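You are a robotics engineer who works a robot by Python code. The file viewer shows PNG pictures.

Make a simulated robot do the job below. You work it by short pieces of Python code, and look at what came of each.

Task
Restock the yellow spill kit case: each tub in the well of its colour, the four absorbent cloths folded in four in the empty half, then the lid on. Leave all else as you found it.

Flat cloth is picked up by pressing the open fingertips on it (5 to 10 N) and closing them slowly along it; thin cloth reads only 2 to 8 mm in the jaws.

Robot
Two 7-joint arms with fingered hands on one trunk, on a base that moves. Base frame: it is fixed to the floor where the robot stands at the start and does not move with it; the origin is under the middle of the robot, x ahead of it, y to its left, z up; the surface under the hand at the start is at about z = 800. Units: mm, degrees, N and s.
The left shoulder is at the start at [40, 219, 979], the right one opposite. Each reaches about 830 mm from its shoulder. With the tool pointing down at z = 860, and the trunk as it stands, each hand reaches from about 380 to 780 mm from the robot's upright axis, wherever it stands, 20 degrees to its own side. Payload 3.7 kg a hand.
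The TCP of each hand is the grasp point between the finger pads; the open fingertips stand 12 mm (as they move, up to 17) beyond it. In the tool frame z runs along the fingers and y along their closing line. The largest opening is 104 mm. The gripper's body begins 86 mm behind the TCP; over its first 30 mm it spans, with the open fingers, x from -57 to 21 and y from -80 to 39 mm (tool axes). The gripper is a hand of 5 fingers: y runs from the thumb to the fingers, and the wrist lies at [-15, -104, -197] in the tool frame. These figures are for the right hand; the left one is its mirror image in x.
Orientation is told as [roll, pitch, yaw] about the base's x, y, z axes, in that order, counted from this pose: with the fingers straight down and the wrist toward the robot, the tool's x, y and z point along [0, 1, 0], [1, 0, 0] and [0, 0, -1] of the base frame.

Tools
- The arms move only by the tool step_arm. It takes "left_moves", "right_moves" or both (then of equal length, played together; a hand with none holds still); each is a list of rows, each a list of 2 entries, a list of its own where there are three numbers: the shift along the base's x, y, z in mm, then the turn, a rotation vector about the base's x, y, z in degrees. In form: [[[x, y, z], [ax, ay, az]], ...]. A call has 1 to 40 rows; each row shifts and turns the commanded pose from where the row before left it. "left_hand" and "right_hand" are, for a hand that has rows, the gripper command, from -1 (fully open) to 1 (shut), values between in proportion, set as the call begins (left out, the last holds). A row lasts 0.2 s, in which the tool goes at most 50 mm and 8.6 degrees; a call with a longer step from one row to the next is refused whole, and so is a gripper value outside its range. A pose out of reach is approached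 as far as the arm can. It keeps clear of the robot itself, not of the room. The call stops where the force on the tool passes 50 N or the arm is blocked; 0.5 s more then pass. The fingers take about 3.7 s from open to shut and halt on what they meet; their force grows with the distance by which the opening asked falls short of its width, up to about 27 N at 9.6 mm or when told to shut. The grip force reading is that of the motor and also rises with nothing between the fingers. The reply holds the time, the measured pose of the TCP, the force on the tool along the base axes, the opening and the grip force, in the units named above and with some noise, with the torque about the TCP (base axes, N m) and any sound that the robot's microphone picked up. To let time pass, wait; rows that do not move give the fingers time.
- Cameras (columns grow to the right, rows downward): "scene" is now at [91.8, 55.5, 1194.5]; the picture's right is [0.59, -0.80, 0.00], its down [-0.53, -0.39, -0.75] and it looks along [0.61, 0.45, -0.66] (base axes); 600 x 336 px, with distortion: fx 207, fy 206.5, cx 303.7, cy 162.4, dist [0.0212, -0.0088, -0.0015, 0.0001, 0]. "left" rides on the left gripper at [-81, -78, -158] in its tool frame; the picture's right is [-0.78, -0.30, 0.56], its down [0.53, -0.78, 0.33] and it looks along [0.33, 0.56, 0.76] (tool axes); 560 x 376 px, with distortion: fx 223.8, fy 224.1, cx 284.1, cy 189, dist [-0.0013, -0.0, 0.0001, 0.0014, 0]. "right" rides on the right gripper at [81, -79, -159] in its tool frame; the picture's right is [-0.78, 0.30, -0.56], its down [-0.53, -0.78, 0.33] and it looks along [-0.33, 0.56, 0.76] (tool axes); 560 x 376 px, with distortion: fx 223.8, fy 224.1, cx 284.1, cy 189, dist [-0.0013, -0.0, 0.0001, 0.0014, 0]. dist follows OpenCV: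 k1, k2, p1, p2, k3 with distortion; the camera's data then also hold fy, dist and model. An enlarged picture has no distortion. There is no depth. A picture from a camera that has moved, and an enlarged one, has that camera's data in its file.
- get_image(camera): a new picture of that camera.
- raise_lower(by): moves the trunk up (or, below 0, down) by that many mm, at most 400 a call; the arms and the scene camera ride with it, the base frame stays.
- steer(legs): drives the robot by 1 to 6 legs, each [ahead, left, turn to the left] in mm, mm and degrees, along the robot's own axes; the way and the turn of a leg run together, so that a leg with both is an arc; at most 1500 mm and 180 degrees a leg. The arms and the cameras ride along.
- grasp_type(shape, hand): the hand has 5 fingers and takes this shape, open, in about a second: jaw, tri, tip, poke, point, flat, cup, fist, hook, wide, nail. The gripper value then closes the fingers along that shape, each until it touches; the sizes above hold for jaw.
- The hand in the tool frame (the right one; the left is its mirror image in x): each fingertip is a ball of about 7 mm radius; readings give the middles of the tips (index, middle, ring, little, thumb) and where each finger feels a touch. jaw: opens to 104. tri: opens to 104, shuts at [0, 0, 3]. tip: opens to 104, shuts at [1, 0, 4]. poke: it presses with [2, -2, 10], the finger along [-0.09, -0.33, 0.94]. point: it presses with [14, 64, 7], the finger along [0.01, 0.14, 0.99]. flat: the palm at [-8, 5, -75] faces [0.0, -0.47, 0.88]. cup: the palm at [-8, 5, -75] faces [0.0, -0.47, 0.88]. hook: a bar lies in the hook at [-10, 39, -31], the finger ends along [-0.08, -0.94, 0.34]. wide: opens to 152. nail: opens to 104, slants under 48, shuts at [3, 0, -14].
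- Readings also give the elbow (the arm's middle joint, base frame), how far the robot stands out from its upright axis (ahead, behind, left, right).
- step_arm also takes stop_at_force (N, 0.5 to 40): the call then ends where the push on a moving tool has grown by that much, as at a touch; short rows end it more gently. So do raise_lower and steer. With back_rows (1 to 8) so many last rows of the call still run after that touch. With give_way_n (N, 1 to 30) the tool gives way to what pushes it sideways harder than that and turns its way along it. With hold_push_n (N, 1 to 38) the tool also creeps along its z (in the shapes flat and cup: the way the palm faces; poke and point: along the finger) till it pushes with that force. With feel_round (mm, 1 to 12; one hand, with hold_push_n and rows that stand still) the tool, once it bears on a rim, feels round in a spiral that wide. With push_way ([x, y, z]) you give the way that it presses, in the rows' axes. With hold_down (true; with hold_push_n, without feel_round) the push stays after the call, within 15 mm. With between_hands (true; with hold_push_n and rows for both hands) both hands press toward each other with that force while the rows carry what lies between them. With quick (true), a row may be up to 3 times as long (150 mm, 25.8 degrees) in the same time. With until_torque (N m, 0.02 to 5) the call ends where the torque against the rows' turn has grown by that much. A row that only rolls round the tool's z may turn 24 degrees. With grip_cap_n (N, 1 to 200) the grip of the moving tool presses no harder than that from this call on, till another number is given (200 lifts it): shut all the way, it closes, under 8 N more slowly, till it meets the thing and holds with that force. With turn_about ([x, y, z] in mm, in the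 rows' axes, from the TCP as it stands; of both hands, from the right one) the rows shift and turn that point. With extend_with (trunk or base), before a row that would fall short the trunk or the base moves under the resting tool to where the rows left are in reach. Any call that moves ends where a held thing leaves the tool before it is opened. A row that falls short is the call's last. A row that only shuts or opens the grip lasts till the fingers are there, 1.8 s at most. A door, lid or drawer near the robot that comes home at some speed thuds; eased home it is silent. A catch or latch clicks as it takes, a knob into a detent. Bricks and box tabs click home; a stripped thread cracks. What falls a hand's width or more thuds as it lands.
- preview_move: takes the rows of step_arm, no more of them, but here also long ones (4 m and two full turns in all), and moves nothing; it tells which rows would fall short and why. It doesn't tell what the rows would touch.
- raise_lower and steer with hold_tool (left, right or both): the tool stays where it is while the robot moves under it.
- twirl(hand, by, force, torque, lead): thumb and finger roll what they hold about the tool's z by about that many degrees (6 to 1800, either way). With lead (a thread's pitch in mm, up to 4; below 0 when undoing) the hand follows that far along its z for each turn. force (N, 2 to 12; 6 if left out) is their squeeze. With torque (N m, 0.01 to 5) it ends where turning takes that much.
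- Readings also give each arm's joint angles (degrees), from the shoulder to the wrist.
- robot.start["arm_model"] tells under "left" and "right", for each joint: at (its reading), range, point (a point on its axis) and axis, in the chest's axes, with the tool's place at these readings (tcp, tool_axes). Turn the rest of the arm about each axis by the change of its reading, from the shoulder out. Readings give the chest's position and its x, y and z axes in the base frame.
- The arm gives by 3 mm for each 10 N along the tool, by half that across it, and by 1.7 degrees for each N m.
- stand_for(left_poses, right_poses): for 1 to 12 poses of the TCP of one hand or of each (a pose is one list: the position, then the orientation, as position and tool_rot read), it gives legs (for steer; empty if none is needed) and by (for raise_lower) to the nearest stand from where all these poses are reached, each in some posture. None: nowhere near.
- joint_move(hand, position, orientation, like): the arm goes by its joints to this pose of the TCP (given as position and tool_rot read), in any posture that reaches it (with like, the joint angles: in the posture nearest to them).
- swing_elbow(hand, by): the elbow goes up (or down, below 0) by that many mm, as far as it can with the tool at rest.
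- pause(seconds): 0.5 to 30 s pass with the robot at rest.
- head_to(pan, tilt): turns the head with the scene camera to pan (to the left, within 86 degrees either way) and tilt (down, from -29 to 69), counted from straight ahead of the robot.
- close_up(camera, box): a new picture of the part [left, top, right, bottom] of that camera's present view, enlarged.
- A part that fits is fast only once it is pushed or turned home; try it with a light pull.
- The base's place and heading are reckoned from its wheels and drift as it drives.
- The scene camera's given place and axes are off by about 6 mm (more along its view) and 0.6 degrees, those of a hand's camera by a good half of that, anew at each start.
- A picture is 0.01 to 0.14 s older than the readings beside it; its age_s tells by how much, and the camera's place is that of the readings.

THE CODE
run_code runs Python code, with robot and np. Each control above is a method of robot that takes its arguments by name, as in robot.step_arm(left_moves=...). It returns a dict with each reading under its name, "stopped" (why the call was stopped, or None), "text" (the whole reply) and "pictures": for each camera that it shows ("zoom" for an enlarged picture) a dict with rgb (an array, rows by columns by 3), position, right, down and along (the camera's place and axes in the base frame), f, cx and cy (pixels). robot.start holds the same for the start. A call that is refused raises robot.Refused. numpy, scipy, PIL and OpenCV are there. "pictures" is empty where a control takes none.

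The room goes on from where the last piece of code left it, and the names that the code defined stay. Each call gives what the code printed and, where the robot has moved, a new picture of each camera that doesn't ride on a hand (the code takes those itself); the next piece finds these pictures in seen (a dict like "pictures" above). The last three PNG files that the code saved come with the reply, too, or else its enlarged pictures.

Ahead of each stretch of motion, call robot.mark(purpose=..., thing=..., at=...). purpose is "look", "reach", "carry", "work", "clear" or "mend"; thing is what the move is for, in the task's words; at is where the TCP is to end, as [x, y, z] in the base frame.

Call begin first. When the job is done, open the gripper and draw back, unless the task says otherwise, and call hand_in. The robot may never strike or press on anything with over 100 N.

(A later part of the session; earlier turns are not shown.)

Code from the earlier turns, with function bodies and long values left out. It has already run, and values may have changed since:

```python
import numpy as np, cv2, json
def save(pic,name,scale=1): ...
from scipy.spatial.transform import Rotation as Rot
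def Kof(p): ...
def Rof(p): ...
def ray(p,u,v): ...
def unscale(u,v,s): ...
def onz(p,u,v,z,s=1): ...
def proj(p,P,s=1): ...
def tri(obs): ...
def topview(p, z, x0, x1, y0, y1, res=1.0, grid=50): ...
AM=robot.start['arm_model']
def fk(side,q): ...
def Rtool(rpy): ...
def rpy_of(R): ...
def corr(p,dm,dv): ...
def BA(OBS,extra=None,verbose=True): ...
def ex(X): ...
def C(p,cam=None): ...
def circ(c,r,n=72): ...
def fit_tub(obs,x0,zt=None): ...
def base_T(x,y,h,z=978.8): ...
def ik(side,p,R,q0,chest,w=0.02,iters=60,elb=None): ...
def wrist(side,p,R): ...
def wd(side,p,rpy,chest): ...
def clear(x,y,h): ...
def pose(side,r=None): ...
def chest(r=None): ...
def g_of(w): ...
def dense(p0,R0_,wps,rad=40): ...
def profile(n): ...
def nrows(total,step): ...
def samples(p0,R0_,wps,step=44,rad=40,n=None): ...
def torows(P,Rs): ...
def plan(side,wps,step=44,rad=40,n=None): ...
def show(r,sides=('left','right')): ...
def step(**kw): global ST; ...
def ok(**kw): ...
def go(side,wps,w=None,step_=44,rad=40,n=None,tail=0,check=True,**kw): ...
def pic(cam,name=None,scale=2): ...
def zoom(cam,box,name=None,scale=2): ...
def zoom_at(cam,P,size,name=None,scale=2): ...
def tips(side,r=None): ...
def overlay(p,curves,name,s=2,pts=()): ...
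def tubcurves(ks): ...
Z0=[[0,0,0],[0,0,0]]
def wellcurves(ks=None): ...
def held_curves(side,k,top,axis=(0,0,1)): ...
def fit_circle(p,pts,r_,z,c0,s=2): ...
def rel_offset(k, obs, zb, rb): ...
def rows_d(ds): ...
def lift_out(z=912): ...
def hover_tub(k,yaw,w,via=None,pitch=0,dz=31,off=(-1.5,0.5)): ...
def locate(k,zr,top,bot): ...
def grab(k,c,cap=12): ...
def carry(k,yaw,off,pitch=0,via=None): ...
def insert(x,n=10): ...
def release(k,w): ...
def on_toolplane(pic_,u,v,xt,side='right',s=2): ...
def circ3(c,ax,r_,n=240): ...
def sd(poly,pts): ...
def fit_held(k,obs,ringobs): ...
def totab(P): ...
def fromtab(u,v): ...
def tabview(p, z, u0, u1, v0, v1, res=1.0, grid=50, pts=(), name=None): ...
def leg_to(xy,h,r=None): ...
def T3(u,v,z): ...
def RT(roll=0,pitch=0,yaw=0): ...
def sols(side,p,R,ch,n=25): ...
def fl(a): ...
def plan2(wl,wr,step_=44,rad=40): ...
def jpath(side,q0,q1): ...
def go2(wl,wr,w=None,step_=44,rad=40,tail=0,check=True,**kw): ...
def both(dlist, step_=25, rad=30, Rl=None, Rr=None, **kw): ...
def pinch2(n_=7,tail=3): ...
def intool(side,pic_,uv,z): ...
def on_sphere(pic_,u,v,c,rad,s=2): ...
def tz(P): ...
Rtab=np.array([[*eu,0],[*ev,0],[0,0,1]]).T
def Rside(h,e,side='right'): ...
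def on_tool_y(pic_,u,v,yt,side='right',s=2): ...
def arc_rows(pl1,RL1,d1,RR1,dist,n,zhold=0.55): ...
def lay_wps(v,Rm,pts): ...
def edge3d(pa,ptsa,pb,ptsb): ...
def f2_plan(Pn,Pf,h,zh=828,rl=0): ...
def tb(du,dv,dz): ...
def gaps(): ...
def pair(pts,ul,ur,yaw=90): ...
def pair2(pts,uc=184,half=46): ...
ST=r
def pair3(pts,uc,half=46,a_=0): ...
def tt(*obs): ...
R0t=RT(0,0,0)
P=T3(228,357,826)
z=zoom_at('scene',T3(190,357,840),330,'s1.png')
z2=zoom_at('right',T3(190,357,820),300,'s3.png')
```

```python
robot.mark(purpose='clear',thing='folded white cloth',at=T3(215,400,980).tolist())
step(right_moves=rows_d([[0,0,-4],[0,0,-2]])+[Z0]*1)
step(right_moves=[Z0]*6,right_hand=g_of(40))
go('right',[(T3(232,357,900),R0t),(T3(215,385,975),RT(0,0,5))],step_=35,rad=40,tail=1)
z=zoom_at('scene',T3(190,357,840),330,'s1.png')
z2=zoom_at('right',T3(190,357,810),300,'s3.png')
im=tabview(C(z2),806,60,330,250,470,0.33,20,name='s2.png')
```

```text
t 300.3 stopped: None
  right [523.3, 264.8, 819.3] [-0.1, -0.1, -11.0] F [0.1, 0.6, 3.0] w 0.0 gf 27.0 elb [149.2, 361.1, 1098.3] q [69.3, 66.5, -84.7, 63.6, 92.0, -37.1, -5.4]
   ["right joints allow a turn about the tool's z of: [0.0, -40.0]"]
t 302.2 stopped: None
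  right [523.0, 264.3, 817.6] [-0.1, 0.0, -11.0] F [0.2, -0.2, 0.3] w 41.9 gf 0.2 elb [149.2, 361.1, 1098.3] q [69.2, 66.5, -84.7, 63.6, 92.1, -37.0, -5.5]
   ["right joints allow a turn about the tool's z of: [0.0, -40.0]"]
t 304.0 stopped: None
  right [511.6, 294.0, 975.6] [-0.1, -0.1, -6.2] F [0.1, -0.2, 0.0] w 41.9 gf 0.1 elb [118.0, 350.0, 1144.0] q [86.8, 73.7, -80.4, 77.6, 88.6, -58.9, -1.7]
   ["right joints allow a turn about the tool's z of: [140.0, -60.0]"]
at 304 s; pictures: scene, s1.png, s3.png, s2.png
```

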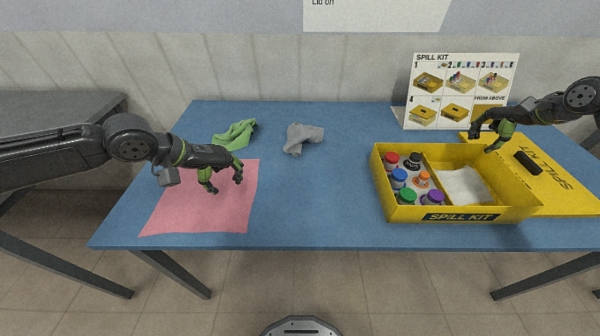

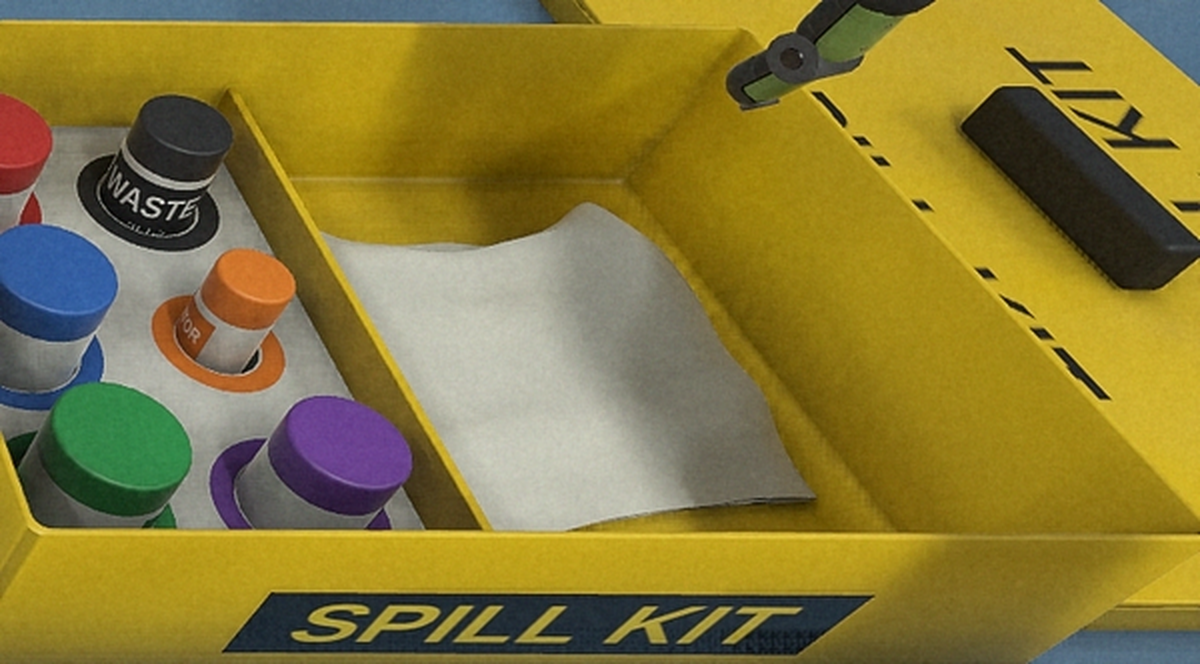

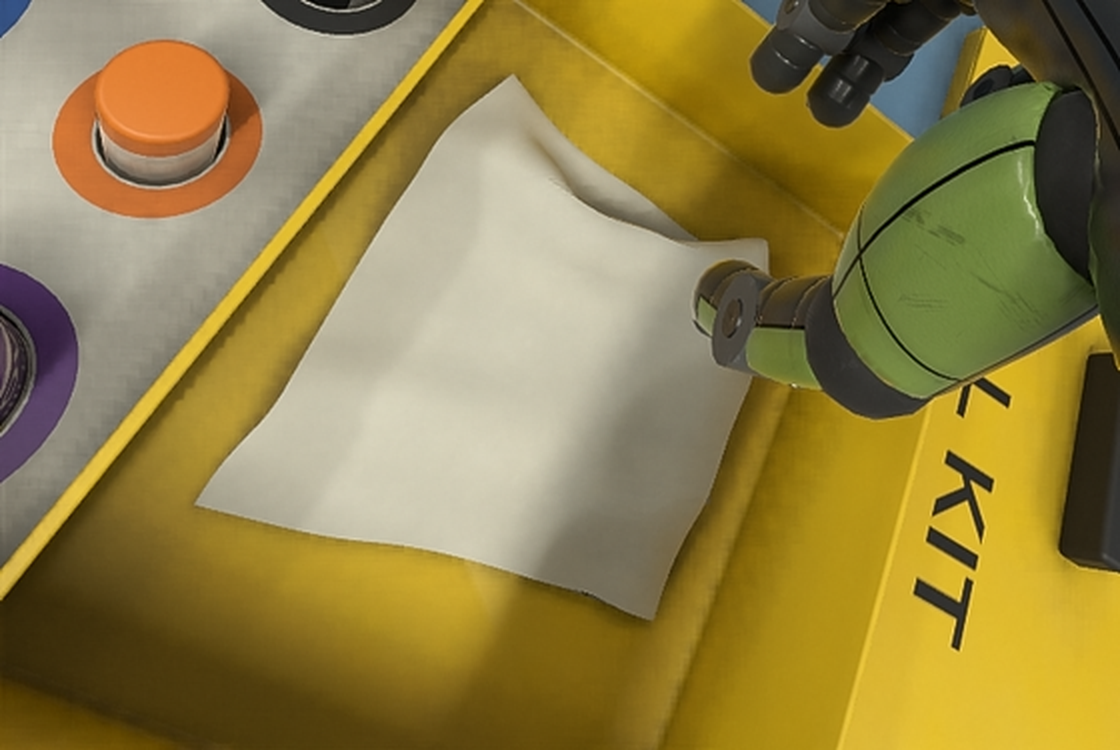

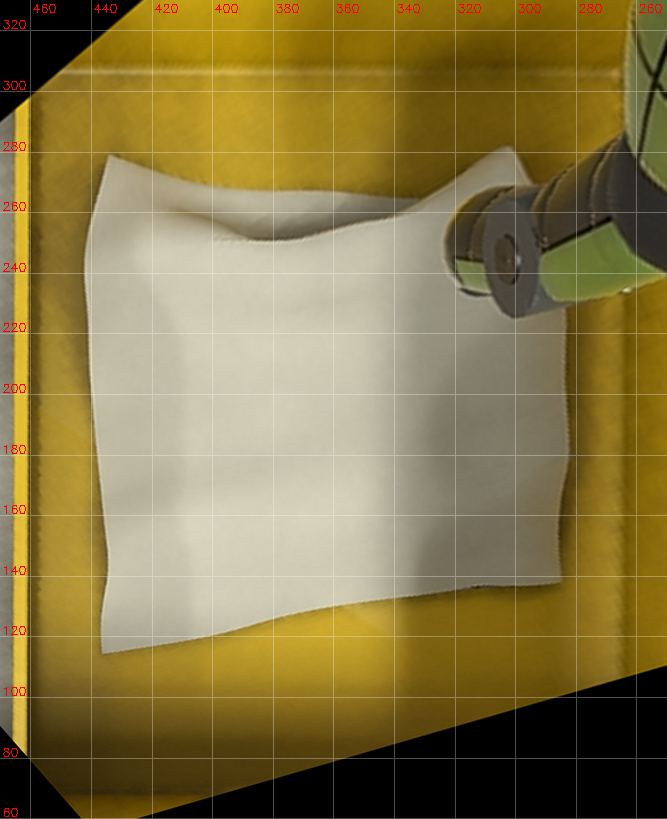

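```python
z=zoom_at('scene',T3(170,1185,800),420,'s1.png')
im=tabview(C(z),799,-20,370,990,1380,0.45,20,name='s2.png')
z3=pic('left','s3.png')
print(chest(), AM['right']['point'][1])
```

```text
(array([  76.9,  886.6, 1146.1]), array([[ 1. ,  0.2,  0. ],
       [-0.2,  1. , -0. ],
       [-0. ,  0. ,  1. ]])) [39.6, -221.5, 0.1]
at 304 s; pictures: s1.png, s2.png, s3.png
```

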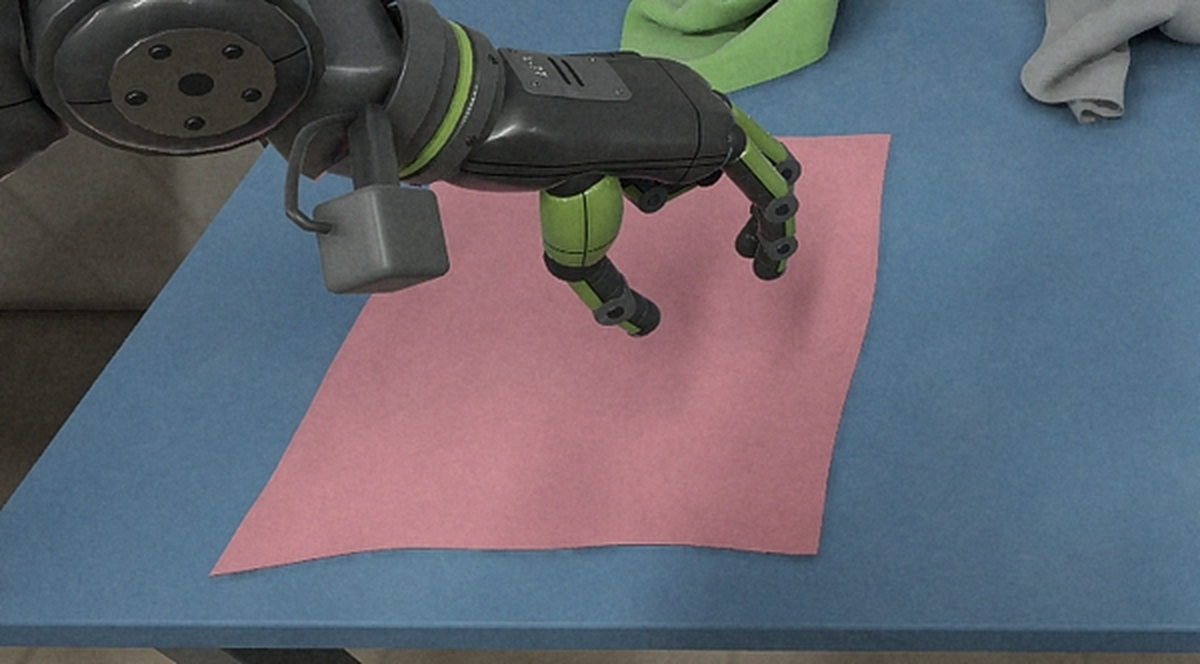

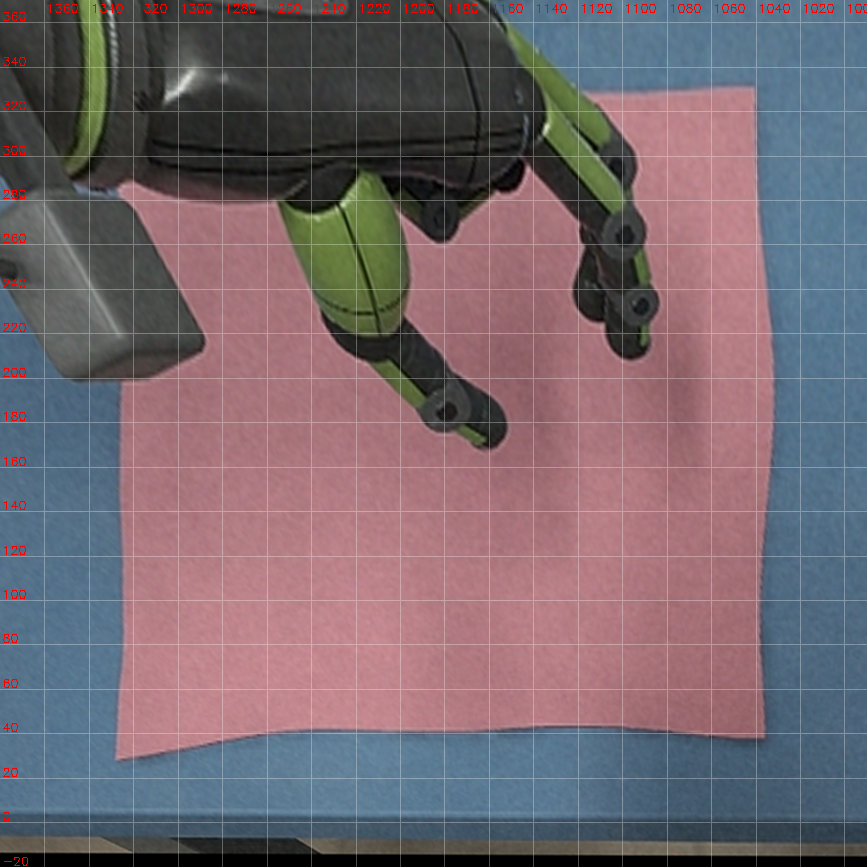

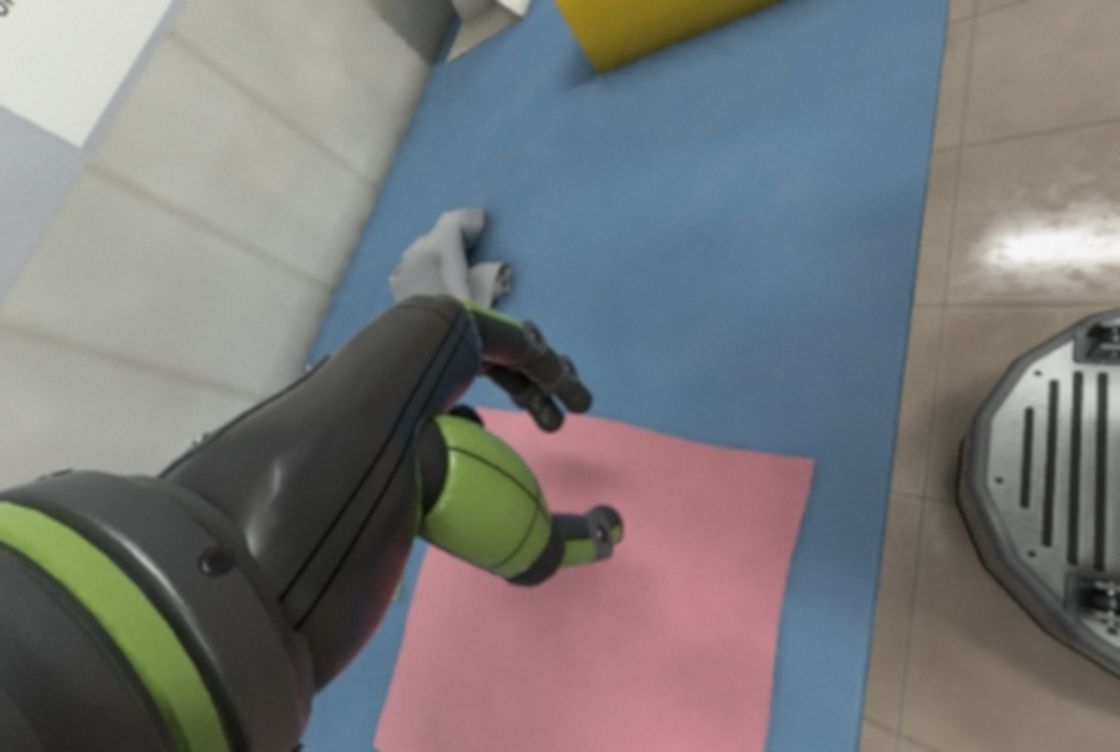

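```python
def longrows(side,wps):
    p,R=pose(side); rows=[]
    for q,Q in wps:
        Q=R if Q is None else Q
        rows.append([(np.array(q)-p).round(2).tolist(),np.degrees(Rot.from_matrix(Q@R.T).as_rotvec()).round(3).tolist()]); p,R=np.array(q),Q
    return rows
def pv2(wl,wr):
    a={}
    if wl: a['left_moves']=longrows('left',wl)
    if wr: a['right_moves']=longrows('right',wr)
    print(robot.preview_move(**a)['text'])
def pair1(pts,half=125.5):
    # side by side; (u,v,z,tilt) tilt>0: fingertips toward the robot
    wl=[];wr=[]
    for u,v,z,t in pts:
        Rm=Rtab@Rot.from_euler('y',t,degrees=True).as_matrix()@Rtab.T@RT(0,0,0)
        wl.append((T3(u,v+half,z),Rm)); wr.append((T3(u,v-half,z),Rm))
    return wl,wr
print((Rtab.T@pair1([(0,0,0,20)])[0][0][1])[:,2])
wl,wr=pair1([(74,1181,826,0),(74,1181,810,0),(95,1150,1070,0),(95,885,1075,0),(305,885,878,0),(220,885,920,10),(130,885,835,22),(130,885,826,22)])
wl=[(T3(90,1250,930),RT(0,0,-10))]+wl; wr=[(T3(130,800,975),RT(0,0,5))]+wr
pv2(wl,wr)
```

```text
[-0.3  0.  -0.9]
every row is in reach
left fingertips at the last pose, as now bent (base frame): [[568.0, 913.0, 811.0], [571.0, 930.0, 811.0], [564.0, 948.0, 880.0], [568.0, 959.0, 886.0], [518.0, 931.0, 834.0]]
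right fingertips at the last pose, as now bent (base frame): [[522.0, 682.0, 811.0], [520.0, 665.0, 812.0], [507.0, 651.0, 879.0], [506.0, 640.0, 885.0], [471.0, 683.0, 833.0]]
at 304 s; pictures: scene
```

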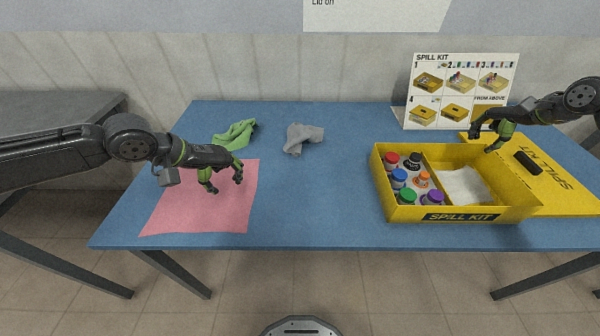

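```python
PL=T3(70,1307,826); PR=T3(77,1056,826)
robot.mark(purpose='reach',thing='pink cloth',at=PR.tolist())
go2([(T3(78,1280,900),RT(0,0,-6)),(T3(70,1307,865),R0t),(PL,R0t)],[(T3(150,680,985),RT(0,0,4)),(T3(85,1000,925),R0t),(T3(77,1056,865),R0t),(PR,R0t)],w=44,step_=44,rad=50,tail=1)
z=zoom_at('scene',T3(70,1185,800),300,'s1.png')
z2=zoom_at('right',T3(70,1056,800),140,'s2.png')
z3=zoom_at('left',T3(70,1307,800),140,'s3.png')
```

```text
t 308.9 stopped: None
  left [541.1, 1229.5, 825.6] [-0.2, -0.1, -10.6] F [-0.1, 0.0, 0.1] w 42.9 gf 0.0 elb [210.9, 1406.8, 1137.0] q [94.8, 95.0, -119.8, 117.8, 51.2, -37.1, 42.7]
  right [501.6, 978.4, 824.9] [0.1, 0.1, -10.3] F [0.0, -0.2, 0.1] w 44.3 gf 0.1 elb [367.1, 686.9, 1035.1] q [68.7, -11.1, -94.3, 87.7, 32.5, -94.3, 97.5]
   ["left joints allow a turn about the tool's z of: [10.0, -130.0]", "right joints allow a turn about the tool's z of: [30.0, -150.0]"]
at 309 s; pictures: scene, s1.png, s2.png, s3.png
```

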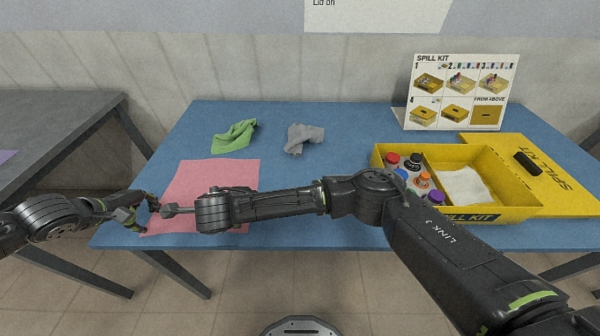

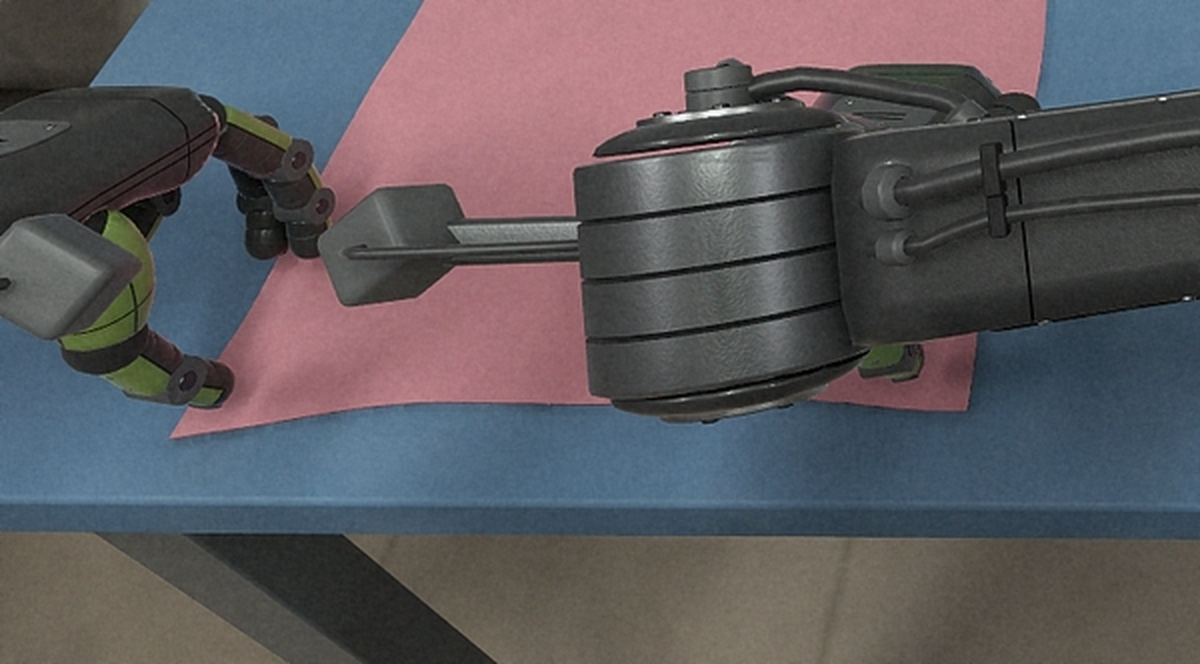

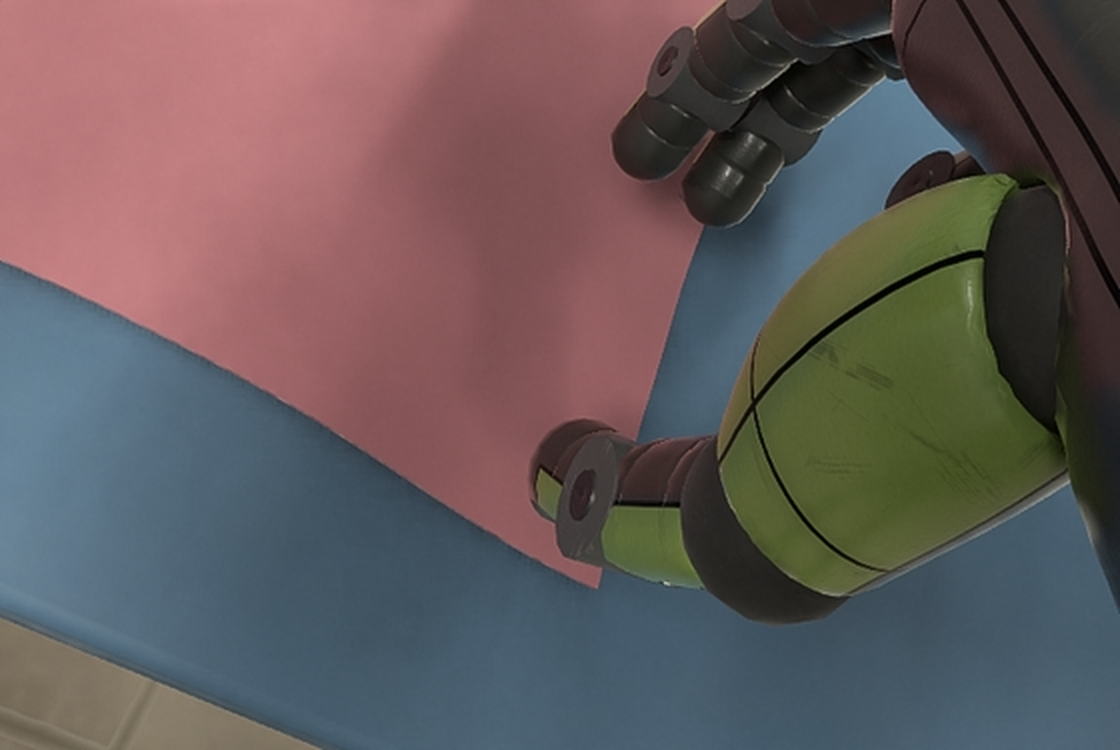

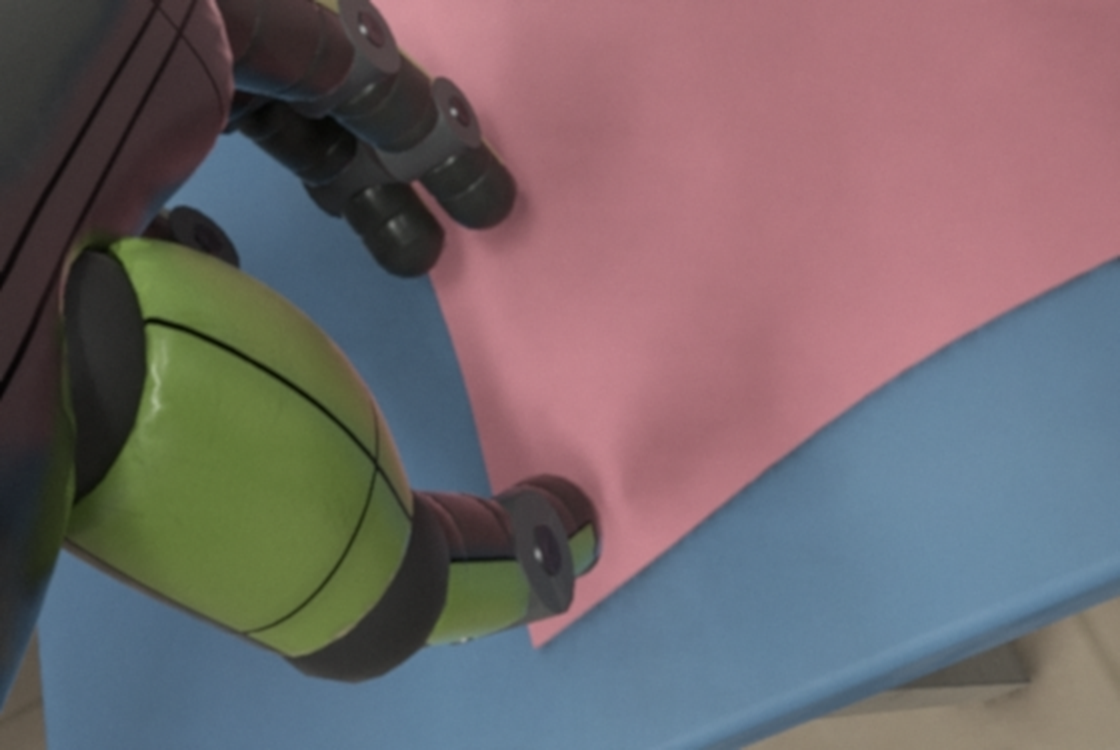

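```python
print(intool('right',z2,[(598,588),(520,545),(400,475),(700,230),(650,400)],799).round(1))
print(intool('left',z3,[(537,650),(620,585),(760,475),(433,280),(485,470)],799).round(1))
print(ST['right_fingertips'],ST['left_fingertips'])
```

```text
[[-20.2 -37.3  25.9]
 [ -3.4 -36.6  26. ]
 [ 21.1 -35.1  26. ]
 [-17.3  35.4  25.8]
 [-18.5  -2.6  25.9]]
[[ 21.  -39.4  26.5]
 [  2.3 -35.9  26.5]
 [-27.5 -30.4  26.6]
 [ 17.3  33.2  26.6]
 [ 19.7  -7.2  26.5]]
[[7.6, 28.8, 3.5], [-7.8, 29.0, 3.1], [-25.1, -6.6, -54.6], [-36.4, -8.0, -61.4], [-0.9, -30.0, 2.2]] [[-8.7, 28.6, 3.5], [9.3, 28.5, 4.0], [25.2, -7.6, -55.7], [37.3, -8.3, -61.4], [0.1, -29.9, 2.8]]
at 309 s; pictures: none, as the robot has not moved
```

```python
robot.mark(purpose='work',thing='pink cloth',at=T3(80,1057,810).tolist())
dl=tb(3.5,-1,-6); dr=tb(3,1,-6)
step(left_moves=rows_d([dl,[0,0,-5],[0,0,-2]])+[Z0]*3,right_moves=rows_d([dr,[0,0,-4.5],[0,0,-2]])+[Z0]*3,hold_push_n=7)
step(left_moves=[Z0]*4,right_moves=[Z0]*4,left_hand=1,right_hand=1,hold_push_n=7)
gaps()
z2=zoom_at('right',T3(70,1056,800),140,'s2.png')
z3=zoom_at('left',T3(70,1307,800),140,'s3.png')
```

```text
t 310.6 stopped: None
  left [545.0, 1226.7, 810.6] [-0.1, -0.2, -10.7] F [-0.4, 0.7, 8.2] w 44.0 gf 0.1 elb [224.1, 1405.1, 1137.9] q [93.0, 92.5, -121.3, 115.9, 47.4, -34.4, 46.9]
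  right [503.9, 980.4, 809.5] [0.2, 0.2, -10.2] F [-0.3, 0.3, 8.1] w 43.2 gf 0.0 elb [364.1, 690.1, 1027.1] q [67.1, -11.5, -95.3, 85.3, 31.1, -92.2, 97.2]
   ["left joints allow a turn about the tool's z of: [10.0, -140.0]", "right joints allow a turn about the tool's z of: [20.0, -150.0]"]
t 314.2 stopped: None
  left [544.6, 1225.8, 811.0] [-0.3, -0.4, -10.7] F [-1.7, -0.6, 7.3] w 0.0 gf 26.9 elb [224.1, 1405.1, 1137.9] q [92.9, 92.6, -121.2, 116.0, 47.3, -34.1, 47.2]
  right [503.8, 980.5, 809.7] [0.3, 0.0, -10.3] F [-0.3, 1.4, 5.7] w 0.0 gf 26.7 elb [363.9, 690.1, 1025.9] q [67.0, -11.5, -95.2, 85.4, 30.8, -92.3, 97.3]
   ["left joints allow a turn about the tool's z of: [10.0, -140.0]", "right joints allow a turn about the tool's z of: [20.0, -150.0]"]
{'left': (np.float64(9.2), 26.9, [[-9.4, 3.2, 4.5], [9.2, 0.9, 2.7], [-0.8, -7.1, 2.8]]), 'right': (np.float64(10.4), 26.7, [[8.4, 4.1, 3.5], [-8.5, 1.0, 3.0], [0.0, -7.8, 4.3]])}
at 314 s; pictures: scene, s2.png, s3.png
```

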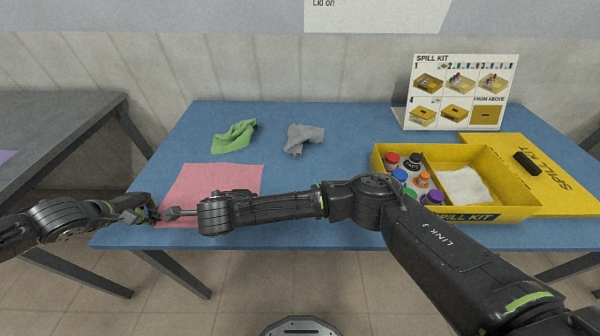

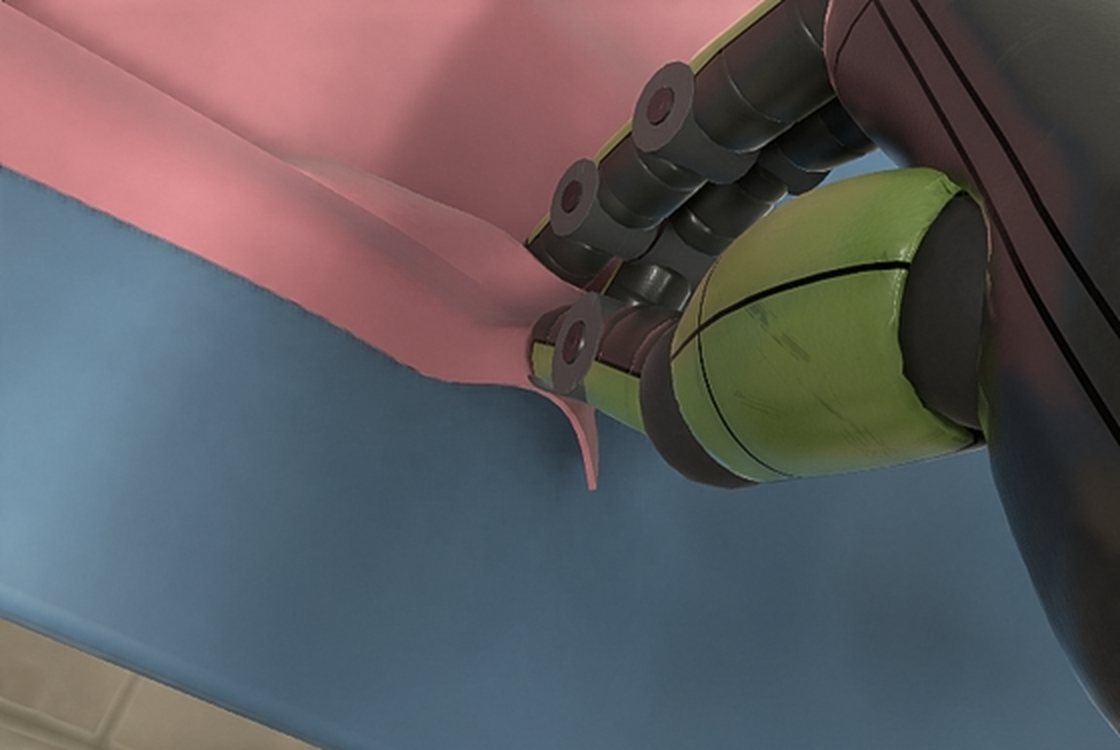

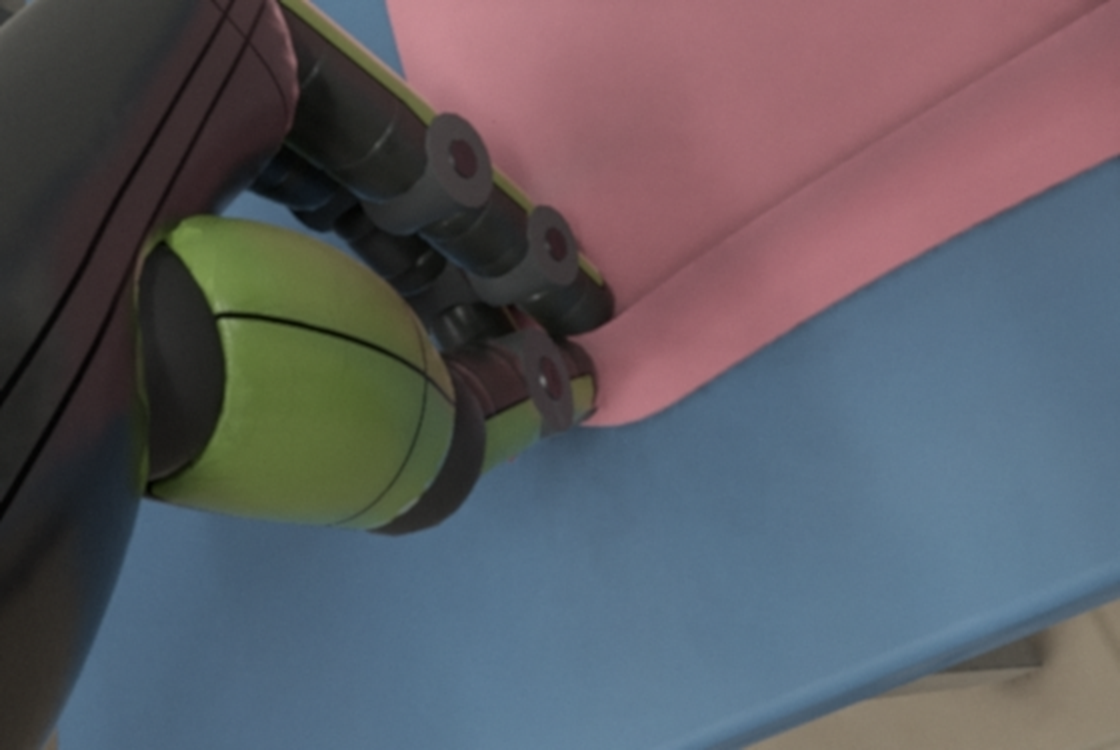

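```python
HALF=123.5
wl,wr=pair1([(80,1181,850,0),(105,1172,960,0),(112,1130,1070,0),(100,1000,1085,0),(92,885,1075,0)],HALF)
robot.mark(purpose='work',thing='pink cloth',at=wr[-1][0].tolist())
go2(wl,wr,step_=32,rad=50,tail=3)
gaps()
z=zoom_at('scene',T3(92,885,930),420,'s1.png')
z2=pic('right','s2.png'); z3=pic('left','s3.png')
```

```text
t 318.7 stopped: None
  left [507.3, 930.3, 1071.6] [0.6, 0.4, -10.8] F [-0.4, -1.3, -0.4] w 0.0 gf 26.5 elb [409.8, 1255.9, 1254.0] q [116.6, 44.5, -92.2, 127.3, 78.6, -87.8, 83.4]
  right [461.2, 685.8, 1071.5] [-0.1, 0.3, -11.2] F [0.2, 1.7, 0.0] w 0.0 gf 27.1 elb [255.0, 418.9, 1229.0] q [109.3, 43.7, -84.4, 126.7, 76.0, -92.2, 81.9]
   ["left joints allow a turn about the tool's z of: [230.0, -130.0]", "right joints allow a turn about the tool's z of: [130.0, -230.0]"]
{'left': (np.float64(9.2), 26.5, [[-9.4, 3.2, 4.5], [9.2, 0.9, 2.7], [-0.8, -7.1, 2.8]]), 'right': (np.float64(10.4), 27.1, [[8.4, 4.1, 3.5], [-8.5, 1.0, 3.0], [0.0, -7.8, 4.3]])}
at 319 s; pictures: scene, s1.png, s2.png, s3.png
```

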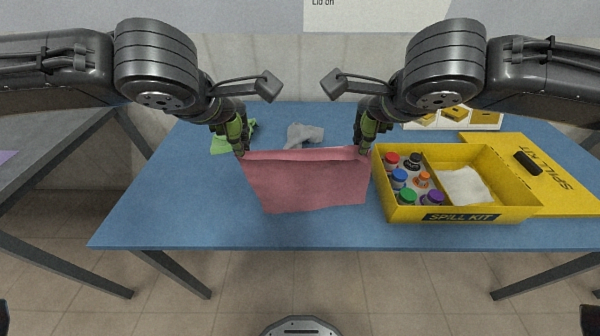

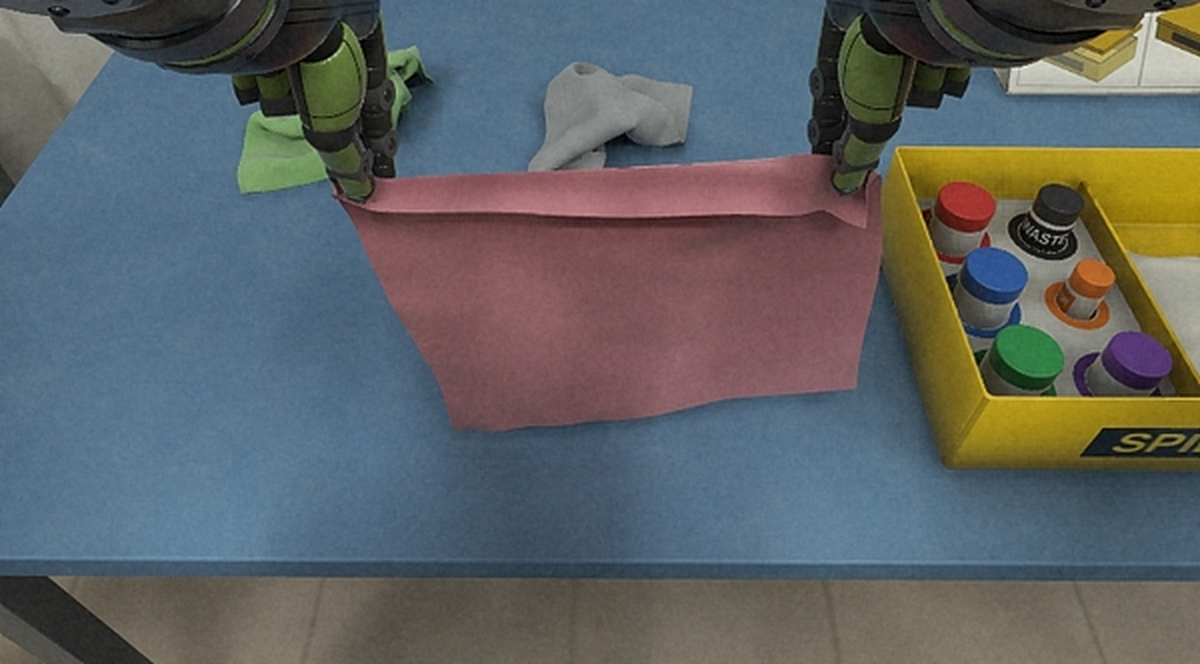

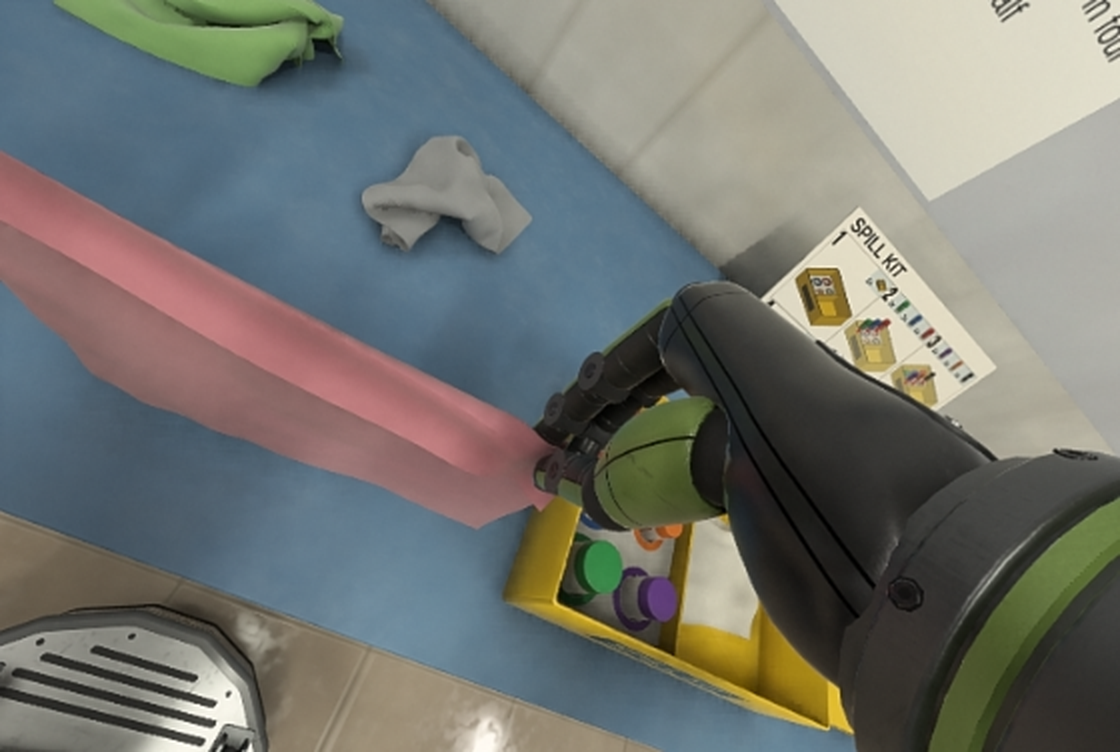

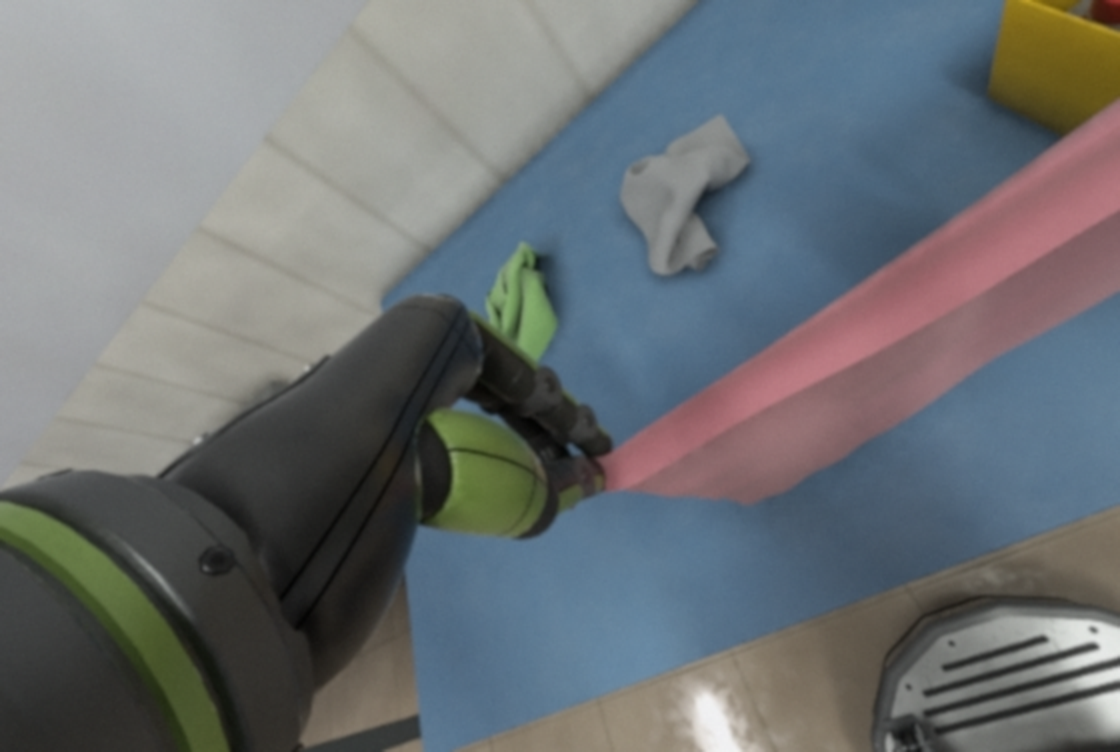

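```python
z=zoom_at('scene',T3(92,885,930),420,'s1.png')
z2=pic('right','s2.png'); z3=pic('left','s3.png')
def pinkmask(p):
    a=p['rgb'].astype(int); return (a[...,0]-a[...,1]>22)&(a[...,2]>a[...,1]-8)&(a[...,0]>70)
```

```text
at 319 s; pictures: s1.png, s2.png, s3.png
```

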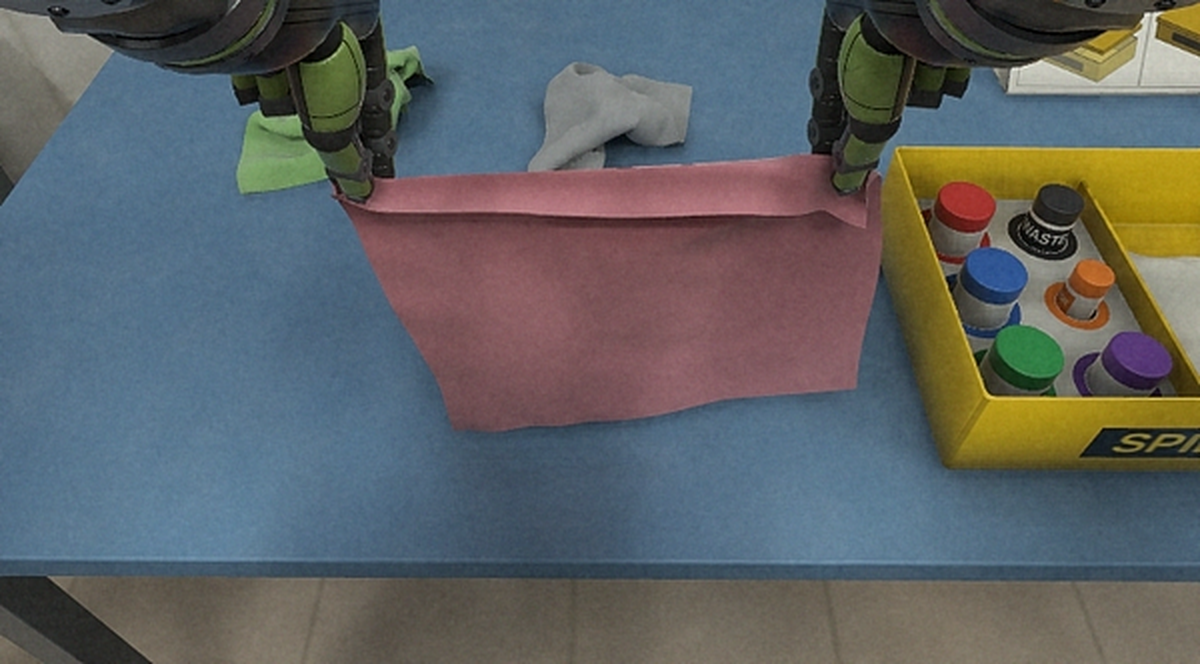

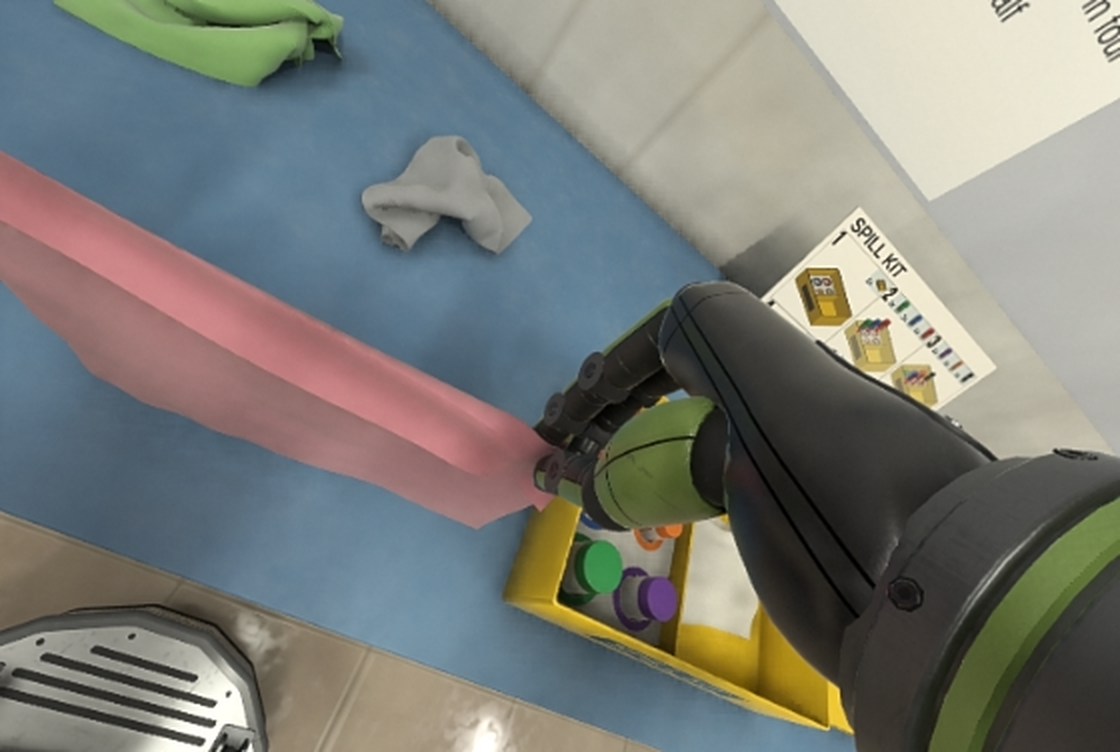

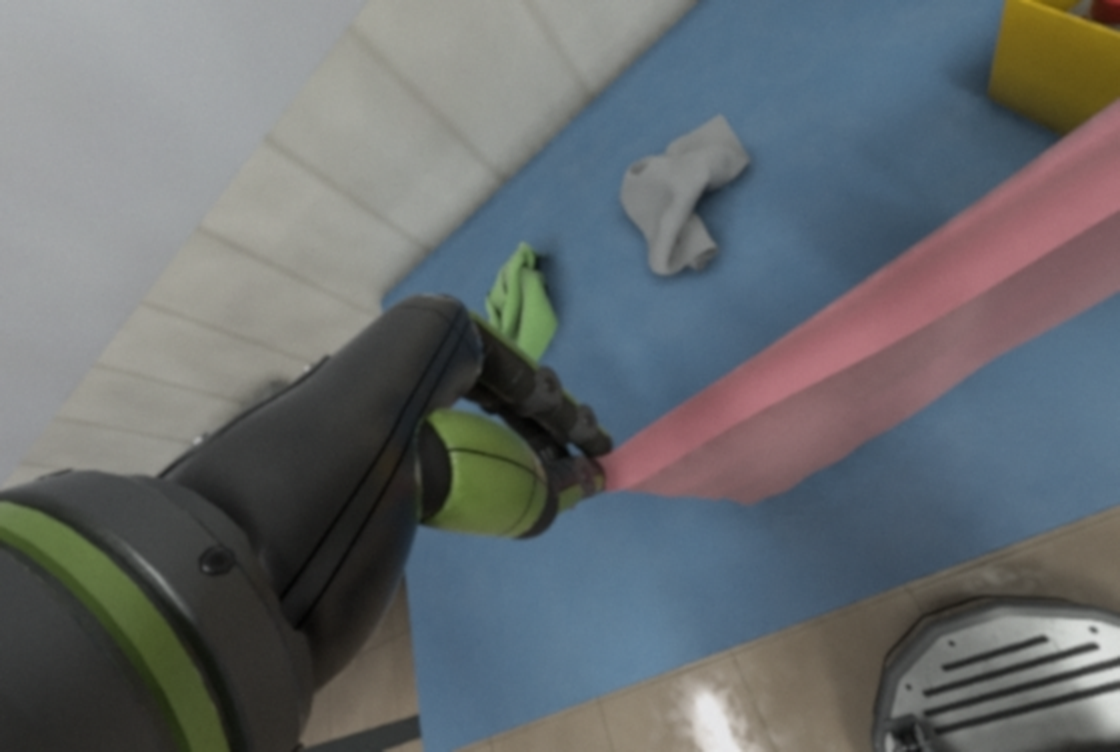

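```python
tt((z,856,388),(z2,476,527)); tt((z,455,428),(z3,750,503),(z2,92,372)); tt((z,866,227),(z2,541,511))
z4=zoom_at('scene',pose('left')[0],110,'s1.png'); z5=zoom_at('scene',pose('right')[0],110,'s2.png'); z6=zoom_at('left',pose('left')[0],110,'s3.png')
```

```text
[106. 703. 845.] [1.0, 1.0] in right tool [-57.  15. 227.]
[ 96. 996. 810.] [4.1, 4.4, 3.4] in right tool [236.   3. 261.]
[  80.  746. 1039.] [0.5, 0.5] in right tool [-14. -12.  33.]
at 319 s; pictures: s1.png, s2.png, s3.png
```

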